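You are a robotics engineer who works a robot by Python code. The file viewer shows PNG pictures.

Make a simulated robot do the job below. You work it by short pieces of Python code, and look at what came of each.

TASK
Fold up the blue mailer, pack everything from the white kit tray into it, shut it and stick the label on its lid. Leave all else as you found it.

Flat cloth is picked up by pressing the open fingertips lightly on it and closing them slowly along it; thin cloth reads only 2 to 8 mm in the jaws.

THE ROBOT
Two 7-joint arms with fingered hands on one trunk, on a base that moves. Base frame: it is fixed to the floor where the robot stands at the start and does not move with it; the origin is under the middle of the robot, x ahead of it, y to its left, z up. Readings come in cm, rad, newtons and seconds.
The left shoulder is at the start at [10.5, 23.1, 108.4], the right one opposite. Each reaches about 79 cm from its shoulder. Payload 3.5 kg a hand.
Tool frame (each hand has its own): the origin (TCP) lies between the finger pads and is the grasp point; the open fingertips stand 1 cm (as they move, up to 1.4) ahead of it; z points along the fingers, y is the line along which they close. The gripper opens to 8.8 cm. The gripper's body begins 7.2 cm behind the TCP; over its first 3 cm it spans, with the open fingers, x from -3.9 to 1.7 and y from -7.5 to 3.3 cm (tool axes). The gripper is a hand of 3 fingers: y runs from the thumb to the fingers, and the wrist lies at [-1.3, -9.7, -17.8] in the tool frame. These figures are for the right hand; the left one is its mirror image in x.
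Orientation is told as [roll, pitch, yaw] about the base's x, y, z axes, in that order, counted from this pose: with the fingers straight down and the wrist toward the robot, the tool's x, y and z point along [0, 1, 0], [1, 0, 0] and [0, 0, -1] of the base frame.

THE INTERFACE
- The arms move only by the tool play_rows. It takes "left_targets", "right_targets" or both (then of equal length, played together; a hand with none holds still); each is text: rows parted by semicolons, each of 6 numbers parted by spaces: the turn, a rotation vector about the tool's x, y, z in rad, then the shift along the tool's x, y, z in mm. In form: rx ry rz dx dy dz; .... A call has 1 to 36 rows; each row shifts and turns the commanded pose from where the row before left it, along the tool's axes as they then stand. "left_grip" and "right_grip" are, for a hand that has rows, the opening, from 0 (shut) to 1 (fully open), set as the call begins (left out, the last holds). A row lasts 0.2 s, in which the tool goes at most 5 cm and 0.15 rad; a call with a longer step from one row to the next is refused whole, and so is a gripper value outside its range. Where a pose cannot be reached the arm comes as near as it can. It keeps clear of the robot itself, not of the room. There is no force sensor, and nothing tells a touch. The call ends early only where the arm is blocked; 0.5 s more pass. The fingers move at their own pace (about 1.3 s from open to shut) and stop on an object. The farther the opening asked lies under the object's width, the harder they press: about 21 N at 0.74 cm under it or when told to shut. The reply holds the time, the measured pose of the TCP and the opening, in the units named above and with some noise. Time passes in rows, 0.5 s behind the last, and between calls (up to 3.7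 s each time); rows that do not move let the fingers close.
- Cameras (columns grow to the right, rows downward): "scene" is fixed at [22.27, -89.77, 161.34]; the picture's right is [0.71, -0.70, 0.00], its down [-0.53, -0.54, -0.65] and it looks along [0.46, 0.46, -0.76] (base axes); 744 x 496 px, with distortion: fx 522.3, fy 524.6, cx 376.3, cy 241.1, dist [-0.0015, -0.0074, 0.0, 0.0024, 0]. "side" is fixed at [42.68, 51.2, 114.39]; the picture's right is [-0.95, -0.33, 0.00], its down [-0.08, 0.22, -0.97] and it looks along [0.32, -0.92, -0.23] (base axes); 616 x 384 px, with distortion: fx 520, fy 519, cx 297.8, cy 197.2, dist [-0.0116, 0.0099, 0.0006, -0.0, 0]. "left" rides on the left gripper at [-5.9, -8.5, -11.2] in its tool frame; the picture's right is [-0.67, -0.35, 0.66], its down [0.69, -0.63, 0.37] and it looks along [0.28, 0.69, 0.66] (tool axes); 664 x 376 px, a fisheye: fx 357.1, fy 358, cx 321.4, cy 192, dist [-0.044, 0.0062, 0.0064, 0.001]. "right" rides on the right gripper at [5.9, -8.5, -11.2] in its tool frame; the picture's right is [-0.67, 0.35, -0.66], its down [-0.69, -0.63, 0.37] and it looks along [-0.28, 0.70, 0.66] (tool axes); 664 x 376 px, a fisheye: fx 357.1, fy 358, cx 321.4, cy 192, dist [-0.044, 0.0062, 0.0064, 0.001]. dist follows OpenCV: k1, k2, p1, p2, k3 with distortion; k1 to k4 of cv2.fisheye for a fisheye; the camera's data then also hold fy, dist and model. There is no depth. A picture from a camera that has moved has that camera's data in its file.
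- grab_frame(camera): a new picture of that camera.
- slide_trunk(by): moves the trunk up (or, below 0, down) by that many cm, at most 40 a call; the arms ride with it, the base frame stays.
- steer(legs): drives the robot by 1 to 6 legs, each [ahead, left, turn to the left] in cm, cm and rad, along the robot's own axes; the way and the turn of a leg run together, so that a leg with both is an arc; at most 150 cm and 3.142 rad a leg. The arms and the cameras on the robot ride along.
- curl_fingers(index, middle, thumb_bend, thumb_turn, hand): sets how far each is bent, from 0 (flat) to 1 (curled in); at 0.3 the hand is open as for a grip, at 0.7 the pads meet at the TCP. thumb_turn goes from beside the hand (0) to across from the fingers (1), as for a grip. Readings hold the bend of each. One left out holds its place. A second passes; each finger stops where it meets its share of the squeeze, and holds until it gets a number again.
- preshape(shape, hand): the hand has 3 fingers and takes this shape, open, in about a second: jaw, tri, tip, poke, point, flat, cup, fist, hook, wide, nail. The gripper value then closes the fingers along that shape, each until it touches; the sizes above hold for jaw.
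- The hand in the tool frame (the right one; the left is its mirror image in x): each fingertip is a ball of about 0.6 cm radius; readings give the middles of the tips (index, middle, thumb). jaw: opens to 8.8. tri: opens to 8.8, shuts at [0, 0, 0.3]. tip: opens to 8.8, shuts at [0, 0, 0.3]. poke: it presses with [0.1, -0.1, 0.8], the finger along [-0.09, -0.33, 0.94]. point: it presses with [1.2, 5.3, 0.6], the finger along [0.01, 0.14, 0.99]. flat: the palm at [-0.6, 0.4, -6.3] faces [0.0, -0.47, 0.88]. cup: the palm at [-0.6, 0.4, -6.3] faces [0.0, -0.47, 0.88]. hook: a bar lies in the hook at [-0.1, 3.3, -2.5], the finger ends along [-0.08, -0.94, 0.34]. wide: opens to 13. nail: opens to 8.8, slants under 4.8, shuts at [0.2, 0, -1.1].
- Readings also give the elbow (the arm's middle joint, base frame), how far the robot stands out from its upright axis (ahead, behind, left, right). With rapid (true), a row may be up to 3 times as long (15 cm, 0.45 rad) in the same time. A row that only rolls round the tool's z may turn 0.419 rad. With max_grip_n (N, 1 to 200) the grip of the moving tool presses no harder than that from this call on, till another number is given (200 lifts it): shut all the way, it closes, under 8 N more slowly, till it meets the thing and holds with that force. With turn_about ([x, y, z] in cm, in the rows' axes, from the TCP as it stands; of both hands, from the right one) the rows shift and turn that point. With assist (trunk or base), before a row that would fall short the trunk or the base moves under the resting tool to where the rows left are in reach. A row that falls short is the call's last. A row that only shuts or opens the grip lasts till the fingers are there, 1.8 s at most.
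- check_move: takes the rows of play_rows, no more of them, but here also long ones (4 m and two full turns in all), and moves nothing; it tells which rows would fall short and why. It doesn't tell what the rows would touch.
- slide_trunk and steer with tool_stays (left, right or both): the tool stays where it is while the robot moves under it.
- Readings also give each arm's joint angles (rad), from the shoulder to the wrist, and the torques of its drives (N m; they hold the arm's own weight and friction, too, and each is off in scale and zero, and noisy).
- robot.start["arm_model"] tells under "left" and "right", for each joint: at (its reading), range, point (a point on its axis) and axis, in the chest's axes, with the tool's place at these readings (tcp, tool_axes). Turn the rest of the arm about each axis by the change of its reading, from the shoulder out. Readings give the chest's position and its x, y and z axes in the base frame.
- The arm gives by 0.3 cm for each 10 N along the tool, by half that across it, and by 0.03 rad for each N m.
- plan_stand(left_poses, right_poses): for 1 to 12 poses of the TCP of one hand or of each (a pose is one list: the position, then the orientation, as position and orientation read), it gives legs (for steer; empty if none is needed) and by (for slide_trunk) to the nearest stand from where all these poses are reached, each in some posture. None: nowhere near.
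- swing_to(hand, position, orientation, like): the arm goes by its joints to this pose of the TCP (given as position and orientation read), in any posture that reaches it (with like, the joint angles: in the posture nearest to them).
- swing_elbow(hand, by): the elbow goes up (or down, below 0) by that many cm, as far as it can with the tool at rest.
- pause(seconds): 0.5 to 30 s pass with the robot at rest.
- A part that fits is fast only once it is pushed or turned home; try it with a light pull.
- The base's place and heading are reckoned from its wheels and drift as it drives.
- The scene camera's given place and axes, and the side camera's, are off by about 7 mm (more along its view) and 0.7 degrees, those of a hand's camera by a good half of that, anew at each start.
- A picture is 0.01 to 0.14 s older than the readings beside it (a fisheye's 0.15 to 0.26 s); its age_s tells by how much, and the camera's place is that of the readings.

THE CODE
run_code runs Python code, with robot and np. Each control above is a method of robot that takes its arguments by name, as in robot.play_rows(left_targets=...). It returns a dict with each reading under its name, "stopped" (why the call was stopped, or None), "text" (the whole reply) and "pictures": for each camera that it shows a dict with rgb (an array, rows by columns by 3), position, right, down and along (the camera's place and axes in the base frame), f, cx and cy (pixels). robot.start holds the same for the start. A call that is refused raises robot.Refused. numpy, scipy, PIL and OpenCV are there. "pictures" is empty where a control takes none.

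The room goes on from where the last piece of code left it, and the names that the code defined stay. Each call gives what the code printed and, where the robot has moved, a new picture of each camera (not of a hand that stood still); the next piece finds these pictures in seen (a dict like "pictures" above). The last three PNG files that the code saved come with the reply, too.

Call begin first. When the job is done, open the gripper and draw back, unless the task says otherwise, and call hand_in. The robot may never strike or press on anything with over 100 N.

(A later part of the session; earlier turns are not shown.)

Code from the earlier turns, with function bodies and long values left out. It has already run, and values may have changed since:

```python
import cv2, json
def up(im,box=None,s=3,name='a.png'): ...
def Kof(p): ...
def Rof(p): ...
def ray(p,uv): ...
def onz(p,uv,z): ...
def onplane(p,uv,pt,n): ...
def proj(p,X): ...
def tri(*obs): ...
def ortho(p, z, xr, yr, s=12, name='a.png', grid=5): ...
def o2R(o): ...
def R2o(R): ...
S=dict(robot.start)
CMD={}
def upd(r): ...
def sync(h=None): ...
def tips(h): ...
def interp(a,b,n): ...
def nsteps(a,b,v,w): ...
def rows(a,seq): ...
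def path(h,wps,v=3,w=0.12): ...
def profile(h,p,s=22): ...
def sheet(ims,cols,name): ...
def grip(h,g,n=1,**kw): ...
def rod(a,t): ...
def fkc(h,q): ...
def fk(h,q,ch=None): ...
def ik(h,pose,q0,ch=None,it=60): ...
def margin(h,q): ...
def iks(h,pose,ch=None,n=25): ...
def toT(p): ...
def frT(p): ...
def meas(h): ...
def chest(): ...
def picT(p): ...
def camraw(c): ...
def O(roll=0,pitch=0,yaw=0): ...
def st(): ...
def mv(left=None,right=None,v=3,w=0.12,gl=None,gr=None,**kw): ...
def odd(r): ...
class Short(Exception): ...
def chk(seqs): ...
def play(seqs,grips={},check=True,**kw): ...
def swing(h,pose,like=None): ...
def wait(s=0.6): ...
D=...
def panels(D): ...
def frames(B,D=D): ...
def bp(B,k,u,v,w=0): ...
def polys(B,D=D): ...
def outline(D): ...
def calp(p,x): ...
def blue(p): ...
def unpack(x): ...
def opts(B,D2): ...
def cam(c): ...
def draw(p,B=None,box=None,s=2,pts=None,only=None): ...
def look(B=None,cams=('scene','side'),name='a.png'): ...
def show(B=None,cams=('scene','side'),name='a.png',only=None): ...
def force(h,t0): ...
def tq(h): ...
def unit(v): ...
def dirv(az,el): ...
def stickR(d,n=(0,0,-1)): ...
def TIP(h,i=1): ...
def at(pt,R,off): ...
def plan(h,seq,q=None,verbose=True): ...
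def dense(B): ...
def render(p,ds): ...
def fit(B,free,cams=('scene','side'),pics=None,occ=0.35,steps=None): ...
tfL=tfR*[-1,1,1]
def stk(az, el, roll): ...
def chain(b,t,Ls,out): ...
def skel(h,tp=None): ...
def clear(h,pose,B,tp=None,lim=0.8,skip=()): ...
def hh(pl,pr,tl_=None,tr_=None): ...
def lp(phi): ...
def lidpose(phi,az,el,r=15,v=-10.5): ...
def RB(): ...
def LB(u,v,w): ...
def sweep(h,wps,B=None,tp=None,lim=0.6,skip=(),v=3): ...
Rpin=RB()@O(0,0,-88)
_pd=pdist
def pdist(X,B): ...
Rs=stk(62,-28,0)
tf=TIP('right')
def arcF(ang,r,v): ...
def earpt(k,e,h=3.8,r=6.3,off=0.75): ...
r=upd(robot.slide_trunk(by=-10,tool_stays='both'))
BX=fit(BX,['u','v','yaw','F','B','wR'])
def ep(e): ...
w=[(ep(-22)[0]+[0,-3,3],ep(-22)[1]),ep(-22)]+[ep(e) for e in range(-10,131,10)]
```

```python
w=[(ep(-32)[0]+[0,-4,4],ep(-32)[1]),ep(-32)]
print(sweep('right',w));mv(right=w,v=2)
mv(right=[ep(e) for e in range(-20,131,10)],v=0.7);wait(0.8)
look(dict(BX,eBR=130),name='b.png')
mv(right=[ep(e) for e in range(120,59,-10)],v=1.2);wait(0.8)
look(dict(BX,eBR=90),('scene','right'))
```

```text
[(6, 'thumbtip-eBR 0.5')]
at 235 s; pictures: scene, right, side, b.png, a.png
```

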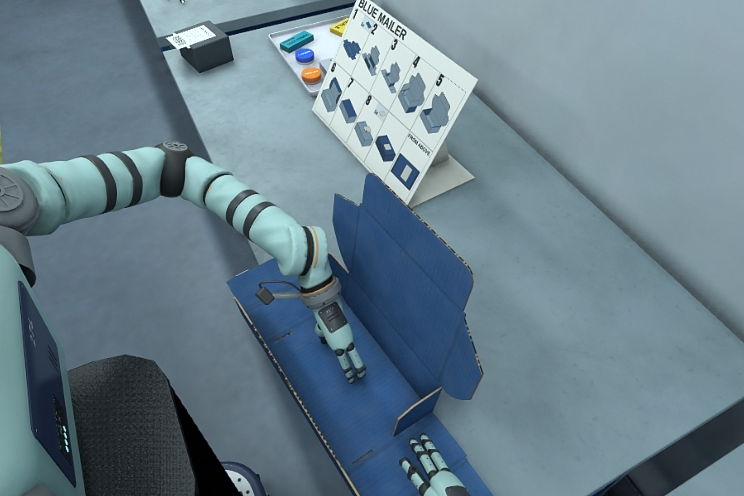

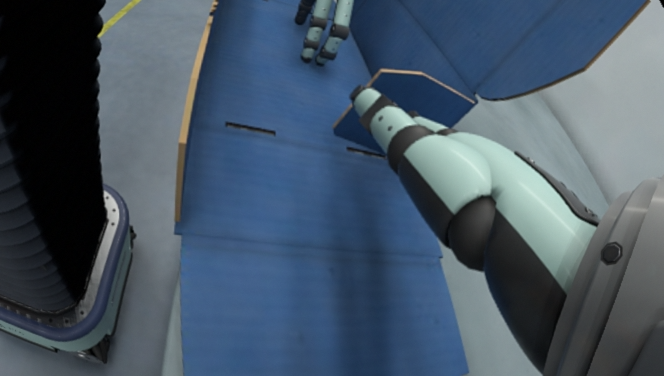

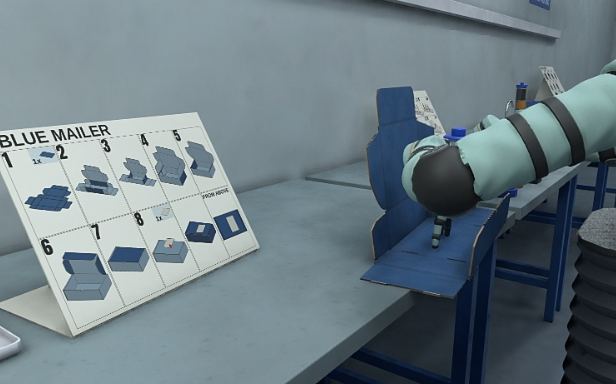

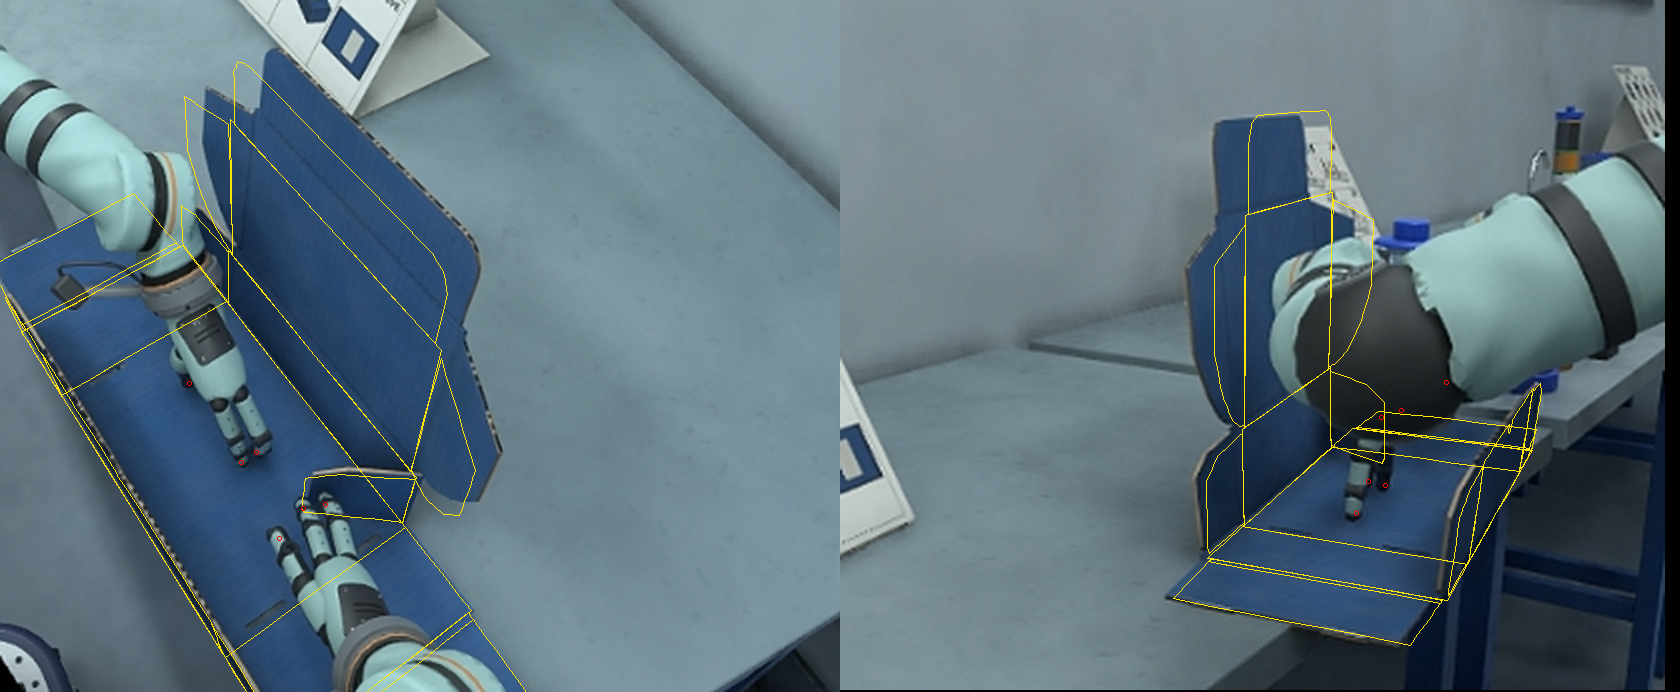

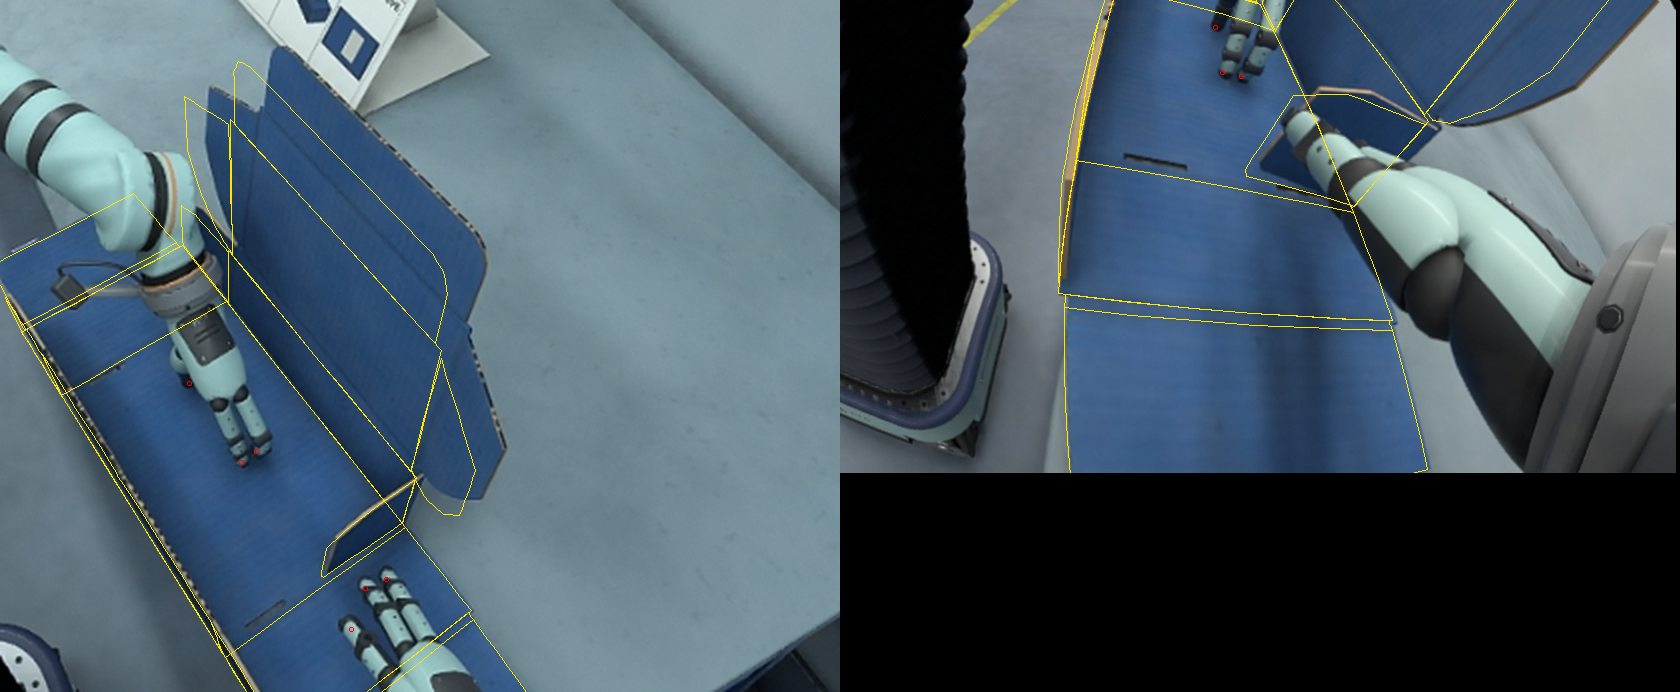

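```python
look();BX=fit(dict(BX,eBR=90,B=81),['u','v','yaw','F','B','wR','eBR'])
for az0,az1,el,ro in[(70,95,-50,20),(75,100,-45,40),(70,100,-55,50)]:
    print('---',az0,az1,el,ro);q=None
    for e in(-20,20,60,90,110,130):
        ps=at(earpt('eFR',e),stk(BX['yaw']+np.interp(e,[0,130],[az0,az1]),el,ro),tf)
        q,er=ik('right',ps,S['right_joint angles'] if q is None else q)
        print(e,clear('right',ps,{**BX,'eFR':max(e,0)},lim=0.7),'| ik',round(er,3),round(margin('right',q),2))
```

```text
{'u': -7.49, 'v': 1.13, 'yaw': 8.46, 'F': 85.44, 'B': 81.0, 'wR': 17.8, 'eBR': 160.96}
--- 70 95 -50 20
-20  | ik 0.001 0.26
20 middle-eFR -0.5, middletip-eFR -0.3 | ik 0.0 0.44
60 middle-eFR -0.3, middletip-eFR -0.3, indextip-eFR 0.7, index-eFR 0.7 | ik 0.001 0.6
90 middletip-eFR -0.2, middle-eFR -0.1, indextip-eFR -0.0, index-eFR 0.1 | ik 0.0 0.66
110 indextip-eFR -0.5, index-eFR -0.3, middletip-eFR -0.1, middle-eFR -0.1 | ik 0.0 0.68
130 index-eFR -0.7, indextip-eFR -0.6, middletip-eFR -0.1, middle-eFR 0.0, thumbtip-eFR 0.3 | ik 0.0 0.66
--- 75 100 -45 40
-20  | ik 0.001 0.36
20 middle-eFR -0.6, middletip-eFR -0.3 | ik 0.0 0.53
60 middletip-eFR -0.2, middle-eFR -0.2, indextip-eFR 0.4, index-eFR 0.4 | ik 0.001 0.58
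90 indextip-eFR -0.2, middletip-eFR -0.2, middle-eFR -0.0, index-eFR -0.0 | ik 0.0 0.56
110 indextip-eFR -0.5, index-eFR -0.3, middletip-eFR -0.1, middle-eFR 0.1 | ik 0.0 0.56
130 indextip-eFR -0.7, index-eFR -0.6, middletip-eFR -0.0, middle-eFR 0.2 | ik 0.0 0.56
--- 70 100 -55 50
-20  | ik 0.001 0.23
20 middle-eFR -0.8, middletip-eFR -0.3, index-eFR 0.1, indextip-eFR 0.5 | ik 0.0 0.41
60 middle-eFR -0.3, middletip-eFR -0.2, indextip-eFR -0.2, index-eFR -0.2 | ik 0.001 0.59
90 indextip-eFR -0.6, index-eFR -0.5, middletip-eFR -0.1, middle-eFR -0.1 | ik 0.0 0.61
110 index-eFR -0.7, indextip-eFR -0.6, middletip-eFR -0.1, middle-eFR 0.1 | ik 0.0 0.6
130 index-eFR -0.7, indextip-eFR -0.4, middletip-eFR 0.0, middle-eFR 0.2 | ik 0.0 0.59
at 235 s; pictures: a.png
```

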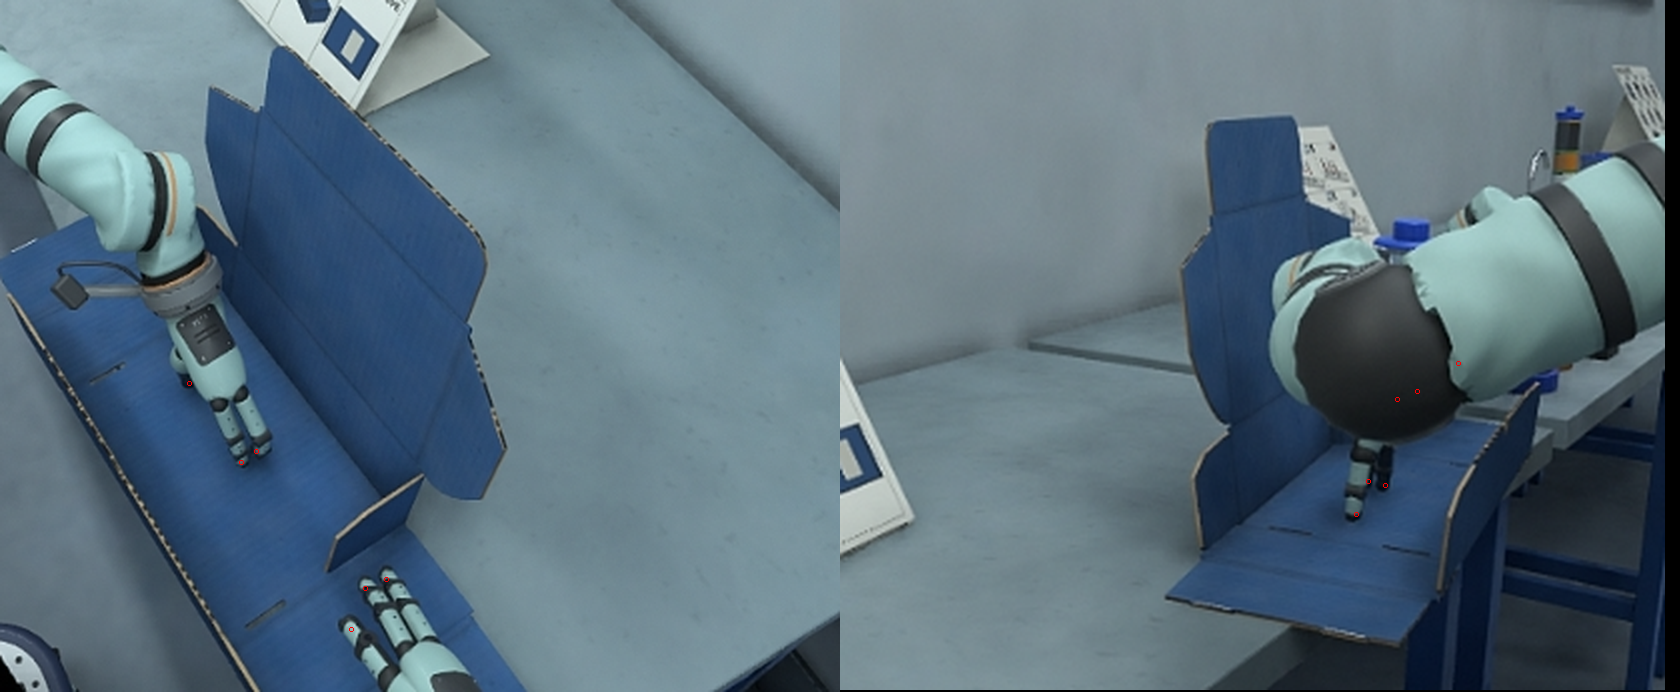

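```python
BX['eBR']=90
def touch(h,ps,B,k,tp=None,gap=0.0):
    # shift the pose along the panel's normal so that the hand just touches its outer face
    nm,X,r=skel(h,tp);R,t=frames(B)[k];pl=np.array(panels(D)[k][3],np.float32)
    for _ in range(2):
        L=(ps[0]+X@ps[1].T-t)@R
        d=np.array([max(0,-cv2.pointPolygonTest(pl,(float(x),float(y)),True)) for x,y in L[:,:2]]);m=d<r
        if not m.any(): return ps
        pen=(L[m,2]+np.sqrt(r[m]**2-d[m]**2)+.15+gap).max();ps=(ps[0]-R[:,2]*pen,ps[1])
    return ps
def ep(e):
    ps=at(earpt('eFR',e),stk(BX['yaw']+np.interp(e,[0,130],[72,100]),-46,10),tf)
    return touch('right',ps,{**BX,'eFR':e},'eFR') if e>100 else ps
w=[(CMD['right'][0]+[0,-4,9],CMD['right'][1]),(ep(-22)[0]+[0,-2,8],ep(-22)[1]),ep(-22)]
print(sweep('right',w));mv(right=w,v=2)
mv(right=[ep(e) for e in range(-10,131,10)],v=0.7);wait(0.8)
look(dict(BX,eFR=130),('scene','left'),name='b.png')
mv(right=[ep(e) for e in range(120,59,-10)],v=1.2);wait(0.8)
BX['eFR']=90;look(BX,('scene','left'))
```

```text
[]
at 250 s; pictures: scene, right, side, b.png, a.png
```

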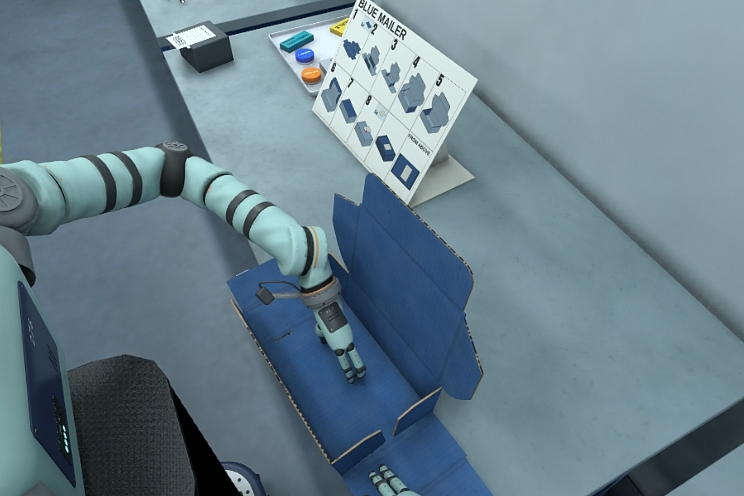

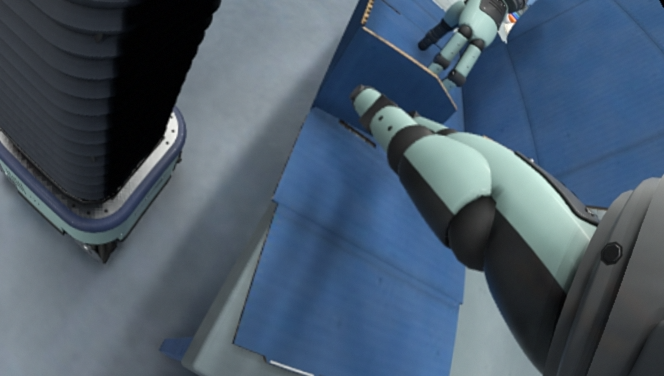

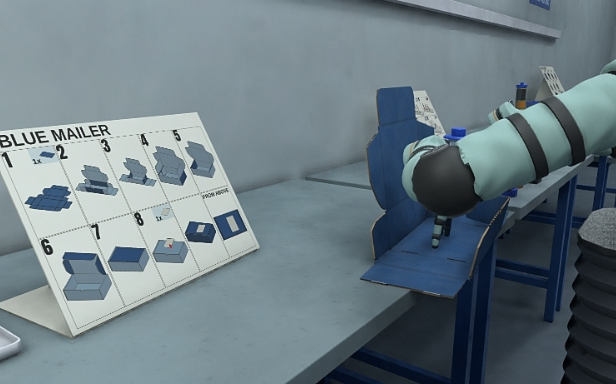

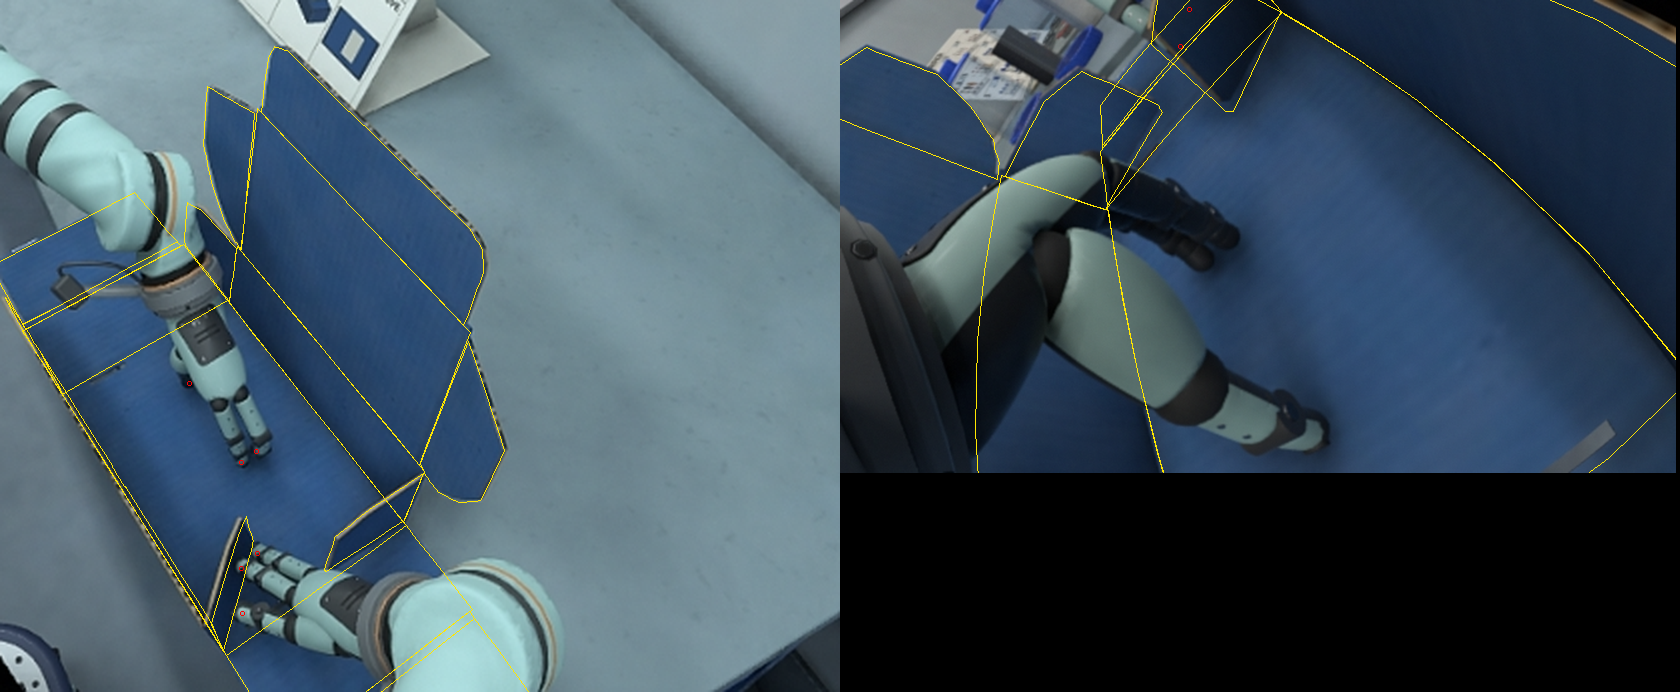

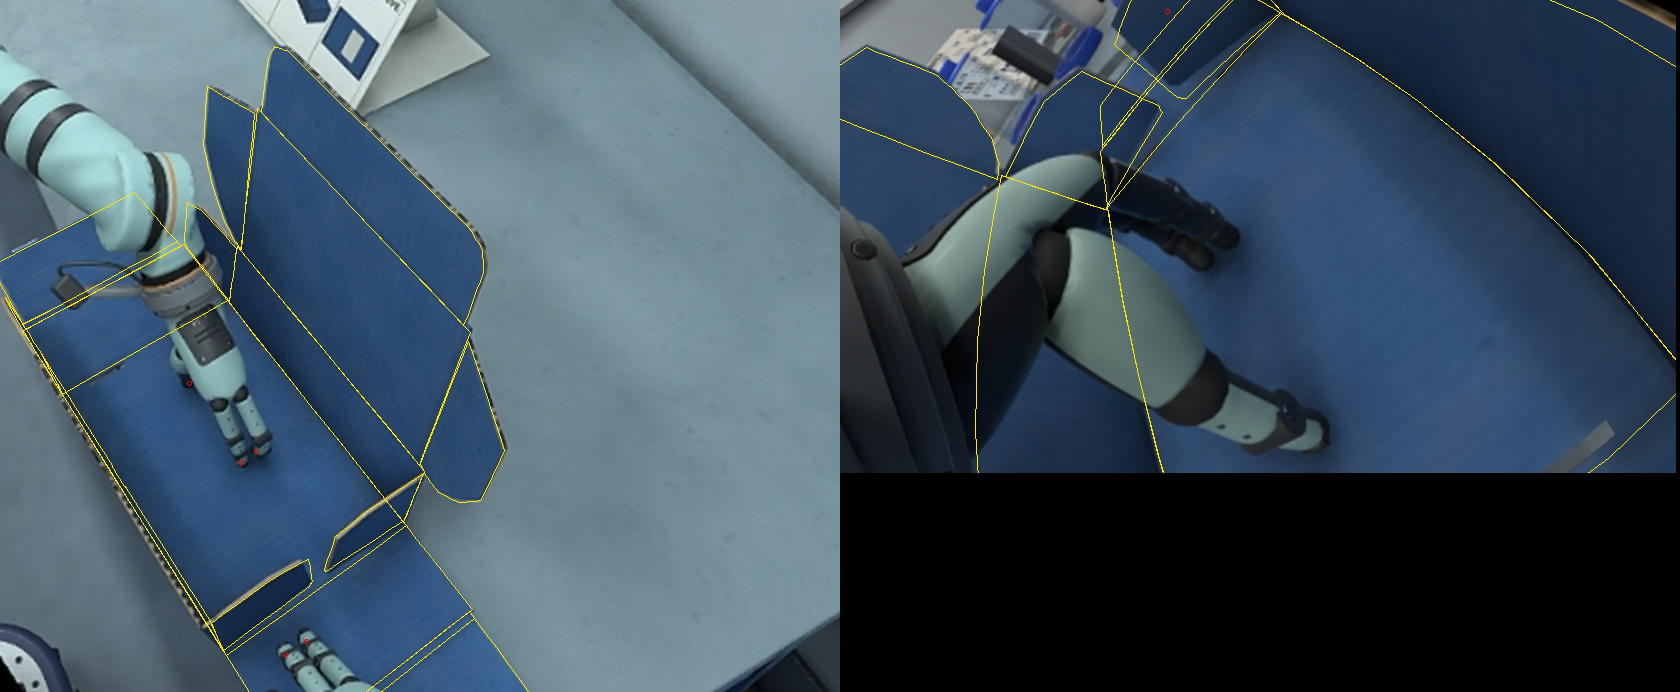

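```python
w=[(CMD['right'][0]+[0,-2,10],CMD['right'][1]),(LB(0,-14,17),RB()@O(0,0,80))]
wl=[(LB(1,3,13),Rpin),at(LB(3,26,14),stk(BX['yaw']-82,-36,-25),tfL)]
print(sweep('right',w),sweep('left',wl)[1:])
mv(left=wl,right=w,v=2.5)
upd(robot.preshape(shape='flat',hand='left'));upd(robot.preshape(shape='jaw',hand='right'))
look();BX=fit(BX,['u','v','yaw','F','B'])
RpinR=RB()@O(0,0,88)
w=[(LB(1,-1,14),RpinR),(LB(1,-1,2),RpinR)];print(sweep('right',w,skip=('base','table')))
mv(right=w,gr=0.85,v=2);wait();tr0=tq('right')
mv(right=(LB(1,-1,0.35),RpinR),v=0.6);print(force('right',tr0));st()
tl=TIP('left');print(S['left_fingertips'])
def epB(e):
    ps=at(earpt('eBL',e),stk(BX['yaw']-np.interp(e,[0,130],[82,68]),-36,-25),tl)
    return ps
w=[(epB(-32)[0]+[0,4,4],epB(-32)[1]),epB(-32)]
print(sweep('left',w),chk({'left':path('left',w+[epB(e) for e in range(-20,131,10)])}),hh(epB(130),CMD['right']))
look(BX)
```

```text
[] []
{'u': -7.55, 'v': 1.07, 'yaw': 7.84, 'F': 83.92, 'B': 81.0}
[]
[-2.92 -3.23 11.4 ]
left [-14.31  34.14  92.8 ] [-19.9  -2.2 -57.6] err [0.   0.1  0.25] w 0.02 q [ 0.48  1.74 -0.62  1.93  2.74 -1.11 -0.59] elb [-39.91  54.24 118.45]
right [-6.46  0.4  81.14] [ 0.2 -0.8 95.5] err [-0.04  0.19  0.59] w 7.34 q [ 0.79  0.41 -0.64  1.64  1.68 -1.65 -0.26] elb [-23.72 -30.07  93.14]
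[[-1.0, 8.04, -2.01], [0.82, 8.7, -1.32], [-3.33, 4.69, -3.86]]
[(6, 'thumbtip-eBL 0.4, thumb-eBL 0.6')] (True, 'every row is in reach\nleft fingertips at the last pose, as now bent (base frame): [[51.2, -49.0, 86.1], [52.9, -48.9, 84.8], [48.1, -46.7, 88.6]]') ('indextip', 'middle', np.float64(3.3))
at 261 s; pictures: scene, right, left, side, a.png
```

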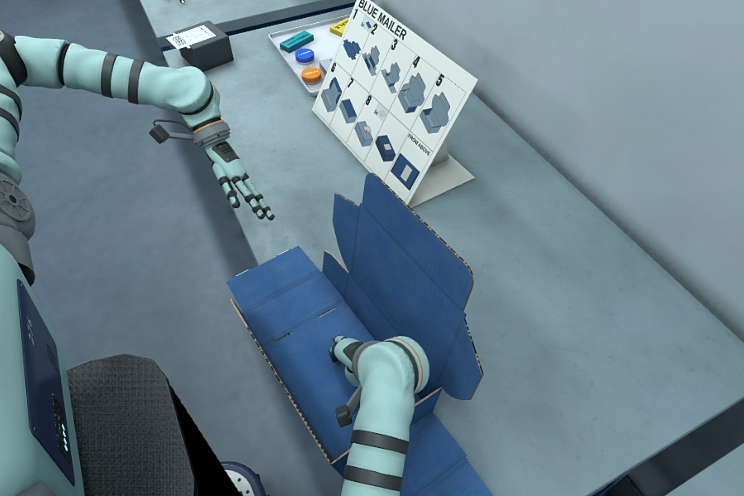

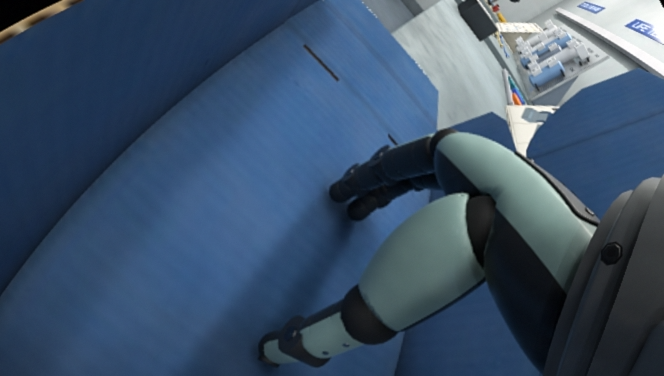

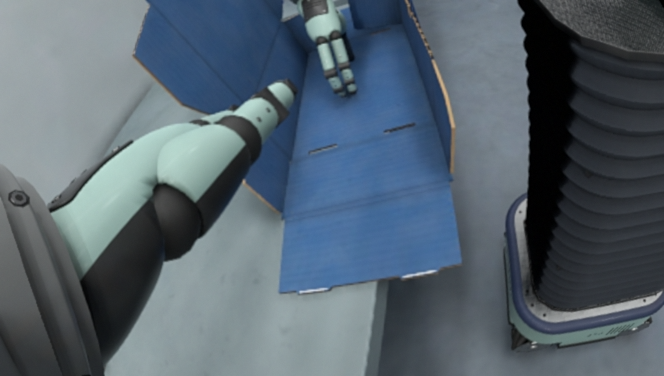

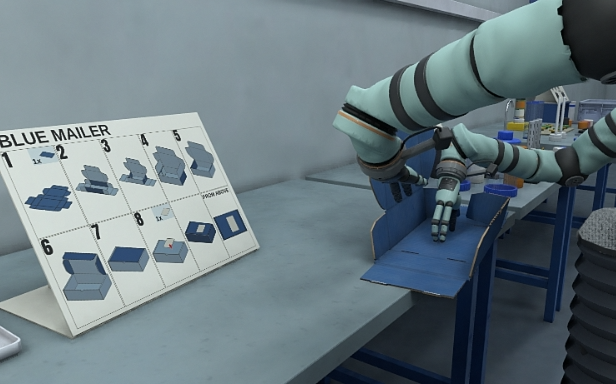

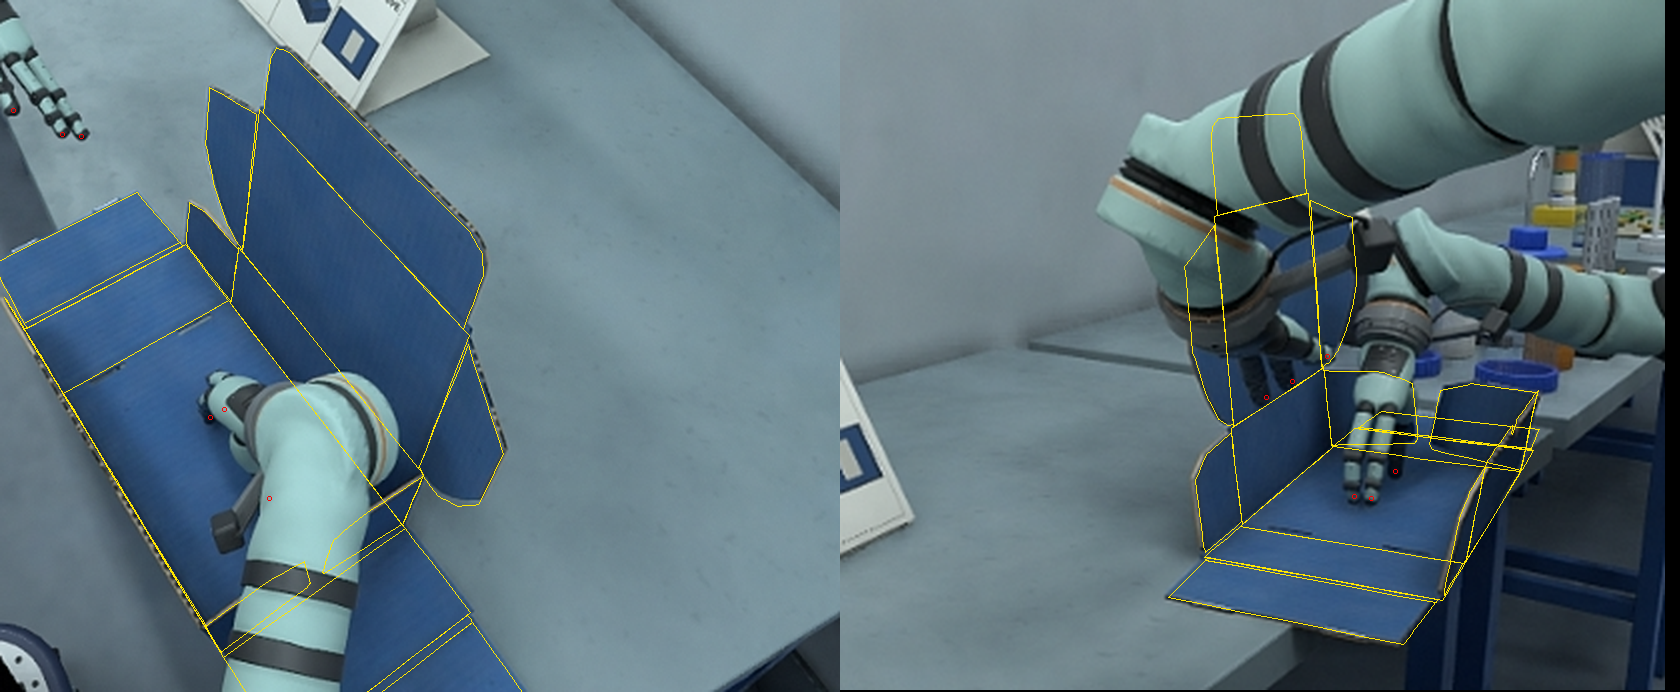

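```python
mv(left=w,v=2);tl=TIP('left')
mv(left=[epB(e) for e in range(-20,131,10)],v=0.7);wait(0.8)
mv(left=[epB(e) for e in range(120,59,-10)],v=1.2);wait(0.5)
BX['eBL']=90;look(BX,('scene','right'),name='b.png')
look();BX=fit(BX,['u','v','yaw','F','B'])
def epF(e):
    ps=at(earpt('eFL',e),stk(BX['yaw']-np.interp(e,[0,130],[76,100]),-46,-10),tl)
    return touch('left',ps,{**BX,'eFL':e},'eFL') if e>100 else ps
w=[(CMD['left'][0]+[0,4,9],CMD['left'][1]),(epF(-22)[0]+[0,2,8],epF(-22)[1]),epF(-22)]
sw=sweep('left',w);print(sw,chk({'left':path('left',w+[epF(e) for e in range(-10,131,10)])}))
assert not sw
mv(left=w,v=2)
mv(left=[epF(e) for e in range(-10,131,10)],v=0.7);wait(0.8)
mv(left=[epF(e) for e in range(120,59,-10)],v=1.2);wait(0.5)
BX['eFL']=90;look(BX,('scene','right'))
```

```text
{'u': -7.23, 'v': 1.13, 'yaw': 8.22, 'F': 81.36, 'B': 78.52}
[] (False, 'left hand would fall short: row 9, 22, 24, 26, 27 (row 9: joint 4 at its end (1 is at the shoulder); short by 1.9 cm and 0.035 rad; another posture of the arm reaches the last pose; with assist the robot looks for a place from which the rows are in reach)\nleft fingertips at the last pose, as now bent (base frame): [[44.4, -46.6, 86.0], [46.1, -47.6, 85.2], [43.1, -42.9, 88.3]]')
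Traceback (most recent call last):
  File "code40", line 13, in <module>
    mv(left=w,v=2)
    ~~^^^^^^^^^^^^
  File "code8", line 26, in mv
    return play(seqs,{'left':gl,'right':gr},**kw)
  File "code10", line 20, in play
    if not ok: raise Short('check: '+t[:900])
               ^^^^^^^^^^^^^^^^^^^^^^^^^^^^^^
Short: check: left hand would fall short: row 13 (row 13: joint 4 at its end (1 is at the shoulder); short by 0.6 cm and 0.017 rad; another posture of the arm reaches the last pose; with assist the robot looks for a place from which the rows are in reach)
left fingertips at the last pose, as now bent (base frame): [[37.2, -37.3, 84.7], [39.2, -37.6, 83.9], [34.5, -34.5, 87.0]]
at 276 s; pictures: scene, left, side, b.png, a.png
```

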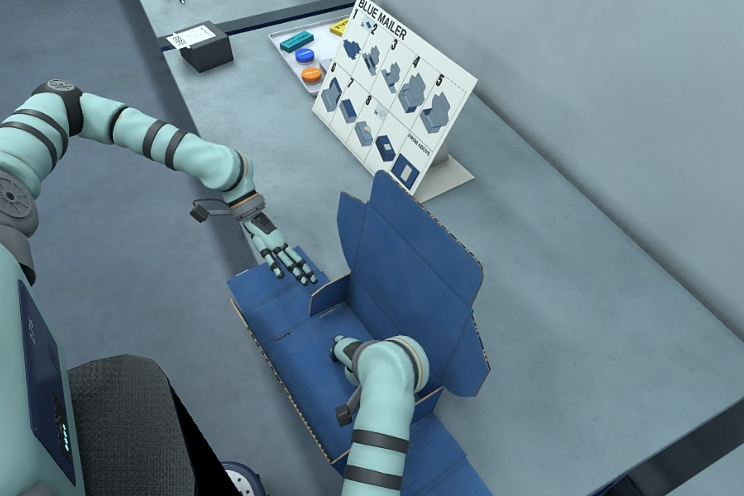

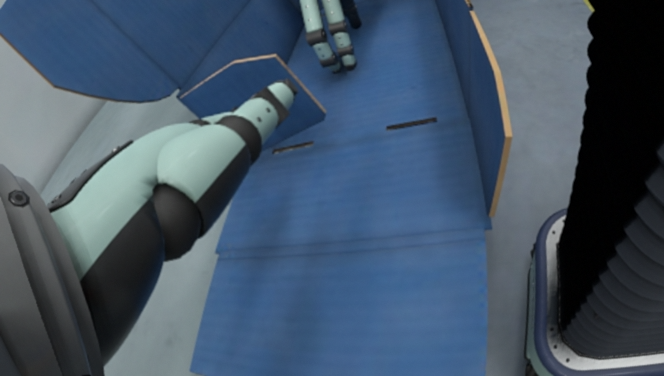

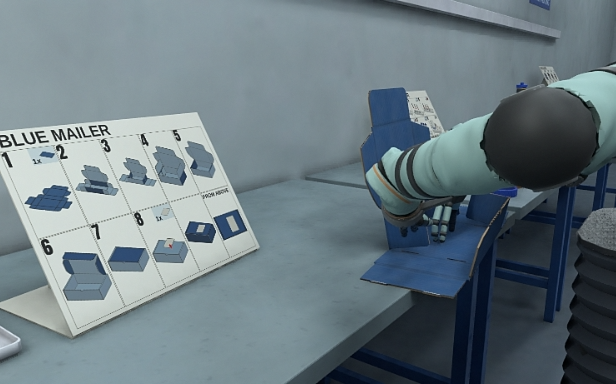

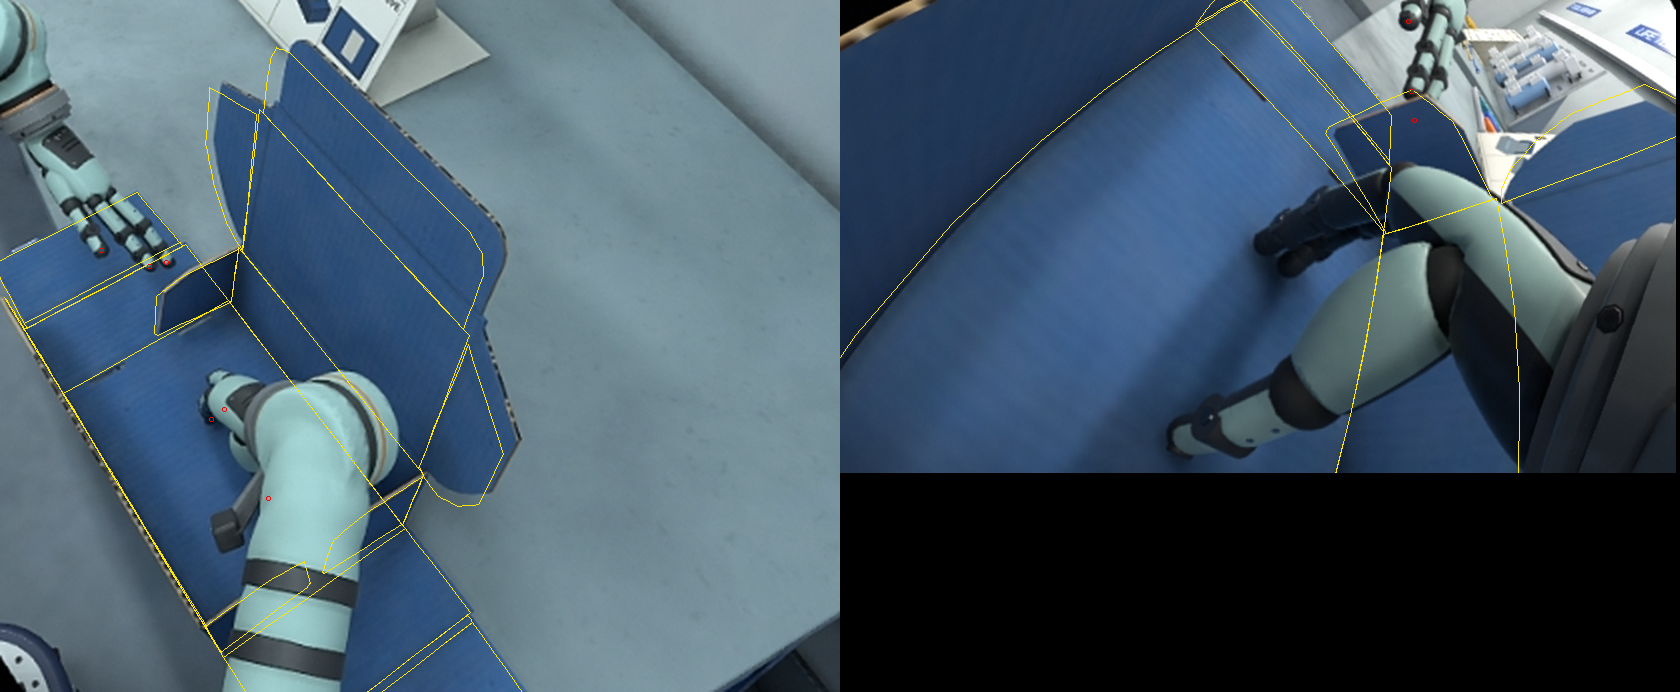

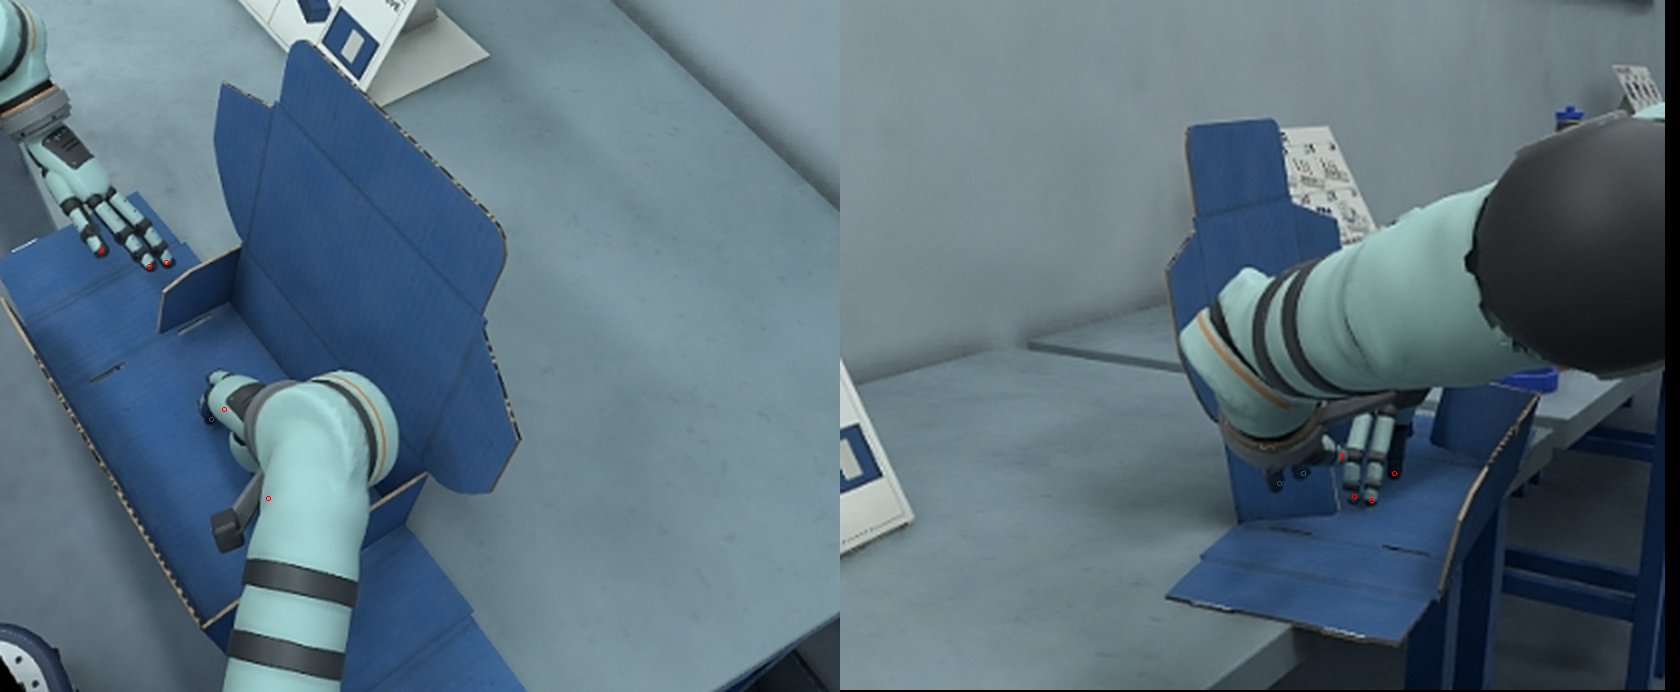

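```python
r=upd(robot.slide_trunk(by=9,tool_stays='both'));print(r['stopped'],odd(r),chest()[0]);st()
look();BX=fit(dict(BX,u=-7.55),['B','lid','F'])
w=[(CMD['left'][0]+[0,4,7],CMD['left'][1]),(epF(-22)[0]+[0,2,6],epF(-22)[1]),epF(-22)]
sw=sweep('left',w);print(sw,chk({'left':path('left',w+[epF(e) for e in range(-10,131,10)])}))
assert not sw
mv(left=w,v=2)
mv(left=[epF(e) for e in range(-10,131,10)],v=0.7);wait(0.8)
mv(left=[epF(e) for e in range(120,59,-10)],v=1.2);wait(0.5)
BX['eFL']=90;look(BX,('scene','side','left','right'))
```

```text
None {} [-51.91   0.81 123.3 ]
left [-12.05  24.08  83.49] [-20.1  -2.  -51.3] err [0.1  0.14 0.04] w 0.02 q [ 0.54  1.12 -0.95  1.68  2.06 -0.81 -0.39] elb [-35.11  49.89 111.06]
right [-6.42  0.45 81.13] [ 0.2 -0.8 95.5] err [-0.    0.23  0.58] w 7.48 q [ 0.67  0.26 -0.64  1.27  1.56 -1.49 -0.62] elb [-27.31 -26.54 100.28]
{'B': 77.0, 'lid': 2.48, 'F': 83.84}
[] (True, 'every row is in reach\nleft fingertips at the last pose, as now bent (base frame): [[44.3, -46.5, 85.8], [45.9, -47.5, 85.0], [42.9, -42.8, 88.1]]')
at 291 s; pictures: scene, left, side, a.png
```

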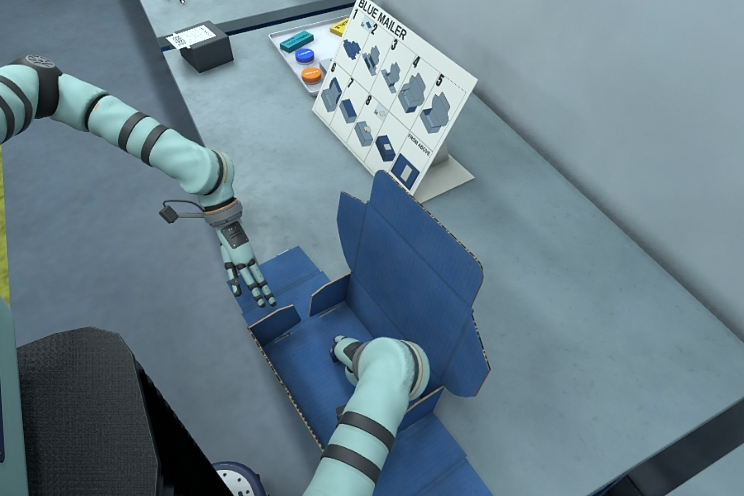

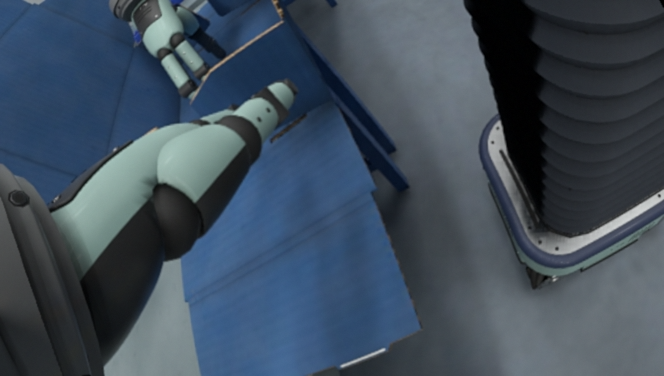

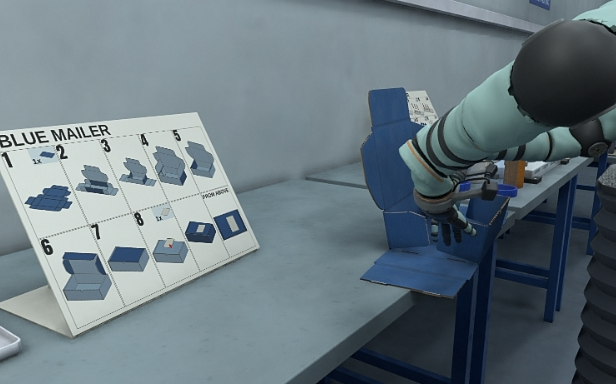

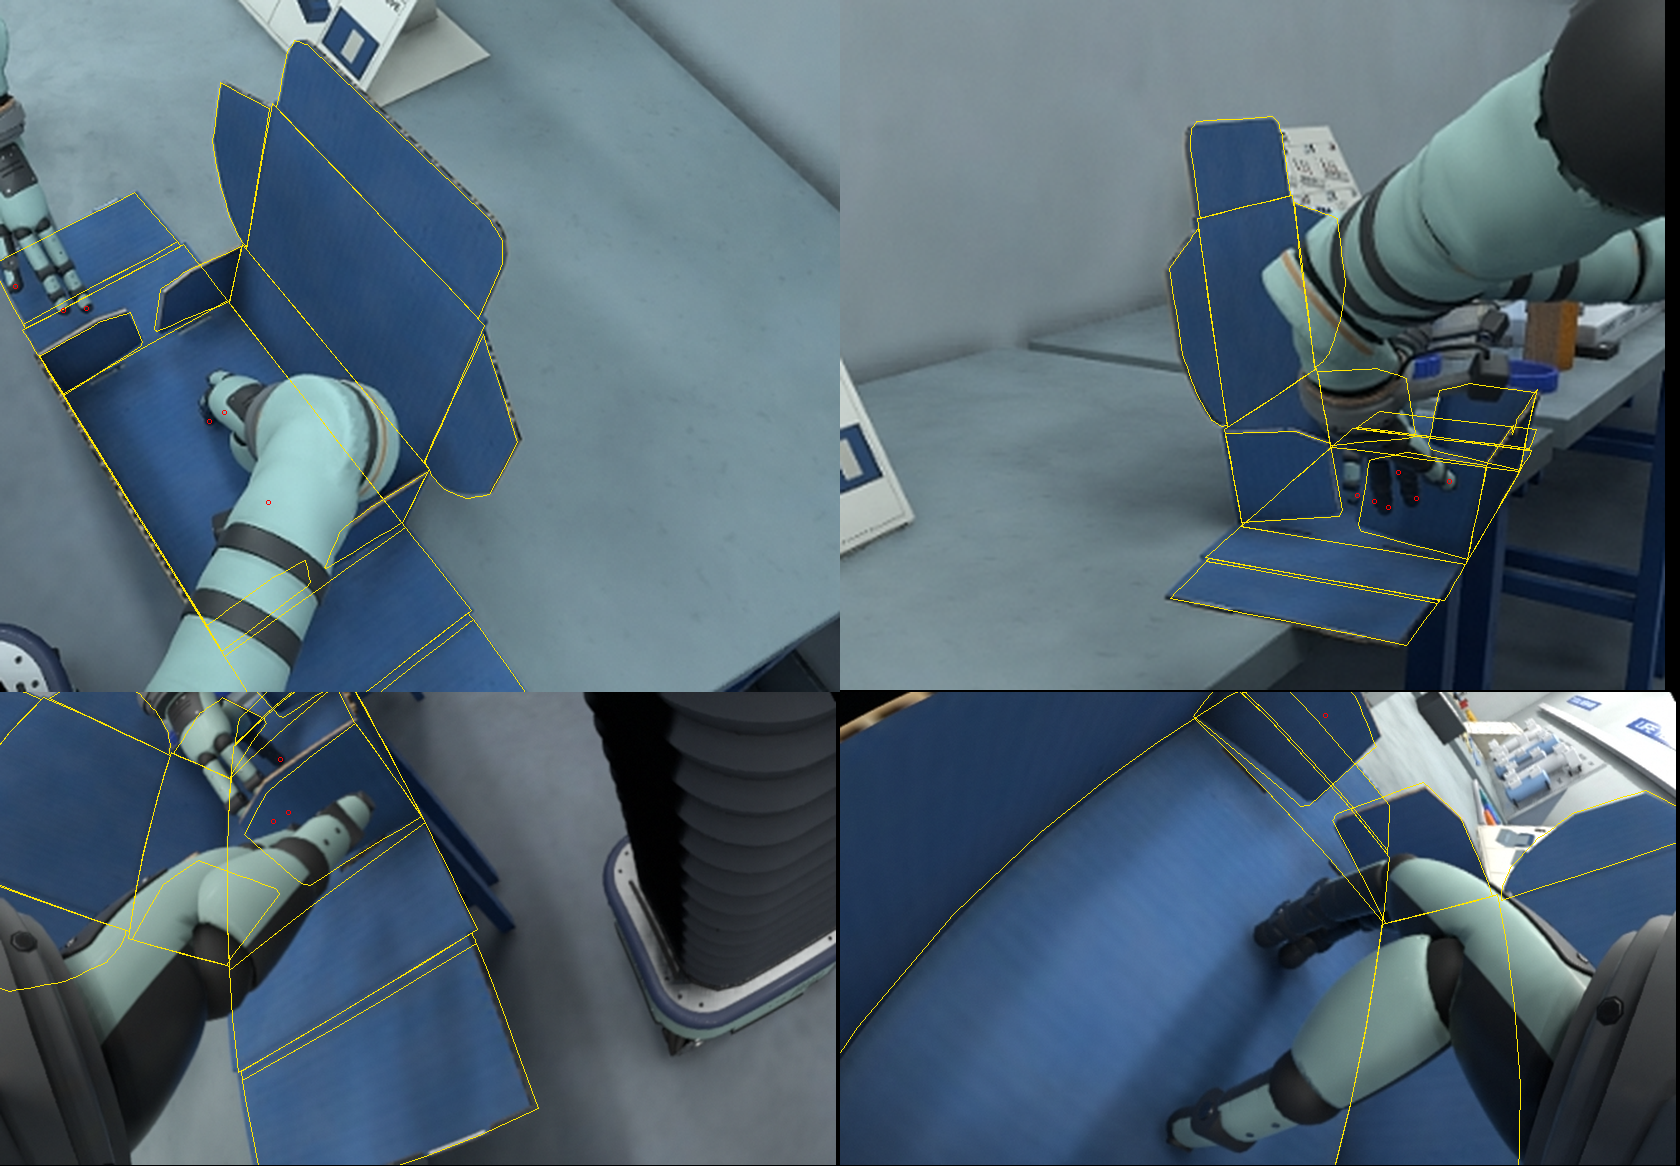

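```python
Rb=stk(BX['yaw']-85,-13,-12)
def eartop(k,wall,ang,dz=0):
    f=1 if k[1]=='B' else -1
    p=bp({**BX,wall:ang},k,f*15.55,D['eb']+4.7,0)
    return at(p+dirv(BX['yaw']-85,-13)*1.6+[0,0,0.68+dz],Rb,tl)
w=[(CMD['left'][0]+[0,3,8],CMD['left'][1]),eartop('eBL','B',77,2.5)]
print(sweep('left',w),clear('left',eartop('eBL','B',91),dict(BX,B=91)),clear('left',eartop('eFL','F',91),dict(BX,F=91)),clear('right',meas('right'),dict(BX,B=92),lim=2,skip=('base','table')))
mv(left=w,v=2);wait();t0=tq('left')
mv(left=[eartop('eBL','B',77),eartop('eBL','B',92,-0.3)],v=0.5);wait();print(force('left',t0))
look();b=fit(dict(BX,B=90),['B','lid']);show(b,name='b.png')
mv(left=[eartop('eBL','B',80,1.5),eartop('eFL','F',84,1.5)],v=1)
mv(left=[eartop('eFL','F',84),eartop('eFL','F',92,-0.3)],v=0.5);wait();print(force('left',t0))
mv(left=[eartop('eFL','F',84,3)],v=1)
look();BX=fit(dict(BX,B=85,F=87),['B','lid','F']);show(BX)
```

```text
[] middle-eBL 0.6 indextip-eFL 0.5, index-eFL 0.6, middle-eFL 0.6 wrist-lid 0.5, wrist-wR 0.5, flange-lid 1.7
[-1.1   2.65  3.54]
{'B': 91.52, 'lid': -3.04}
[ 5.9  -0.89  1.27]
{'B': 85.48, 'lid': 4.48, 'F': 207.64}
at 305 s; pictures: scene, left, side, b.png, a.png
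```

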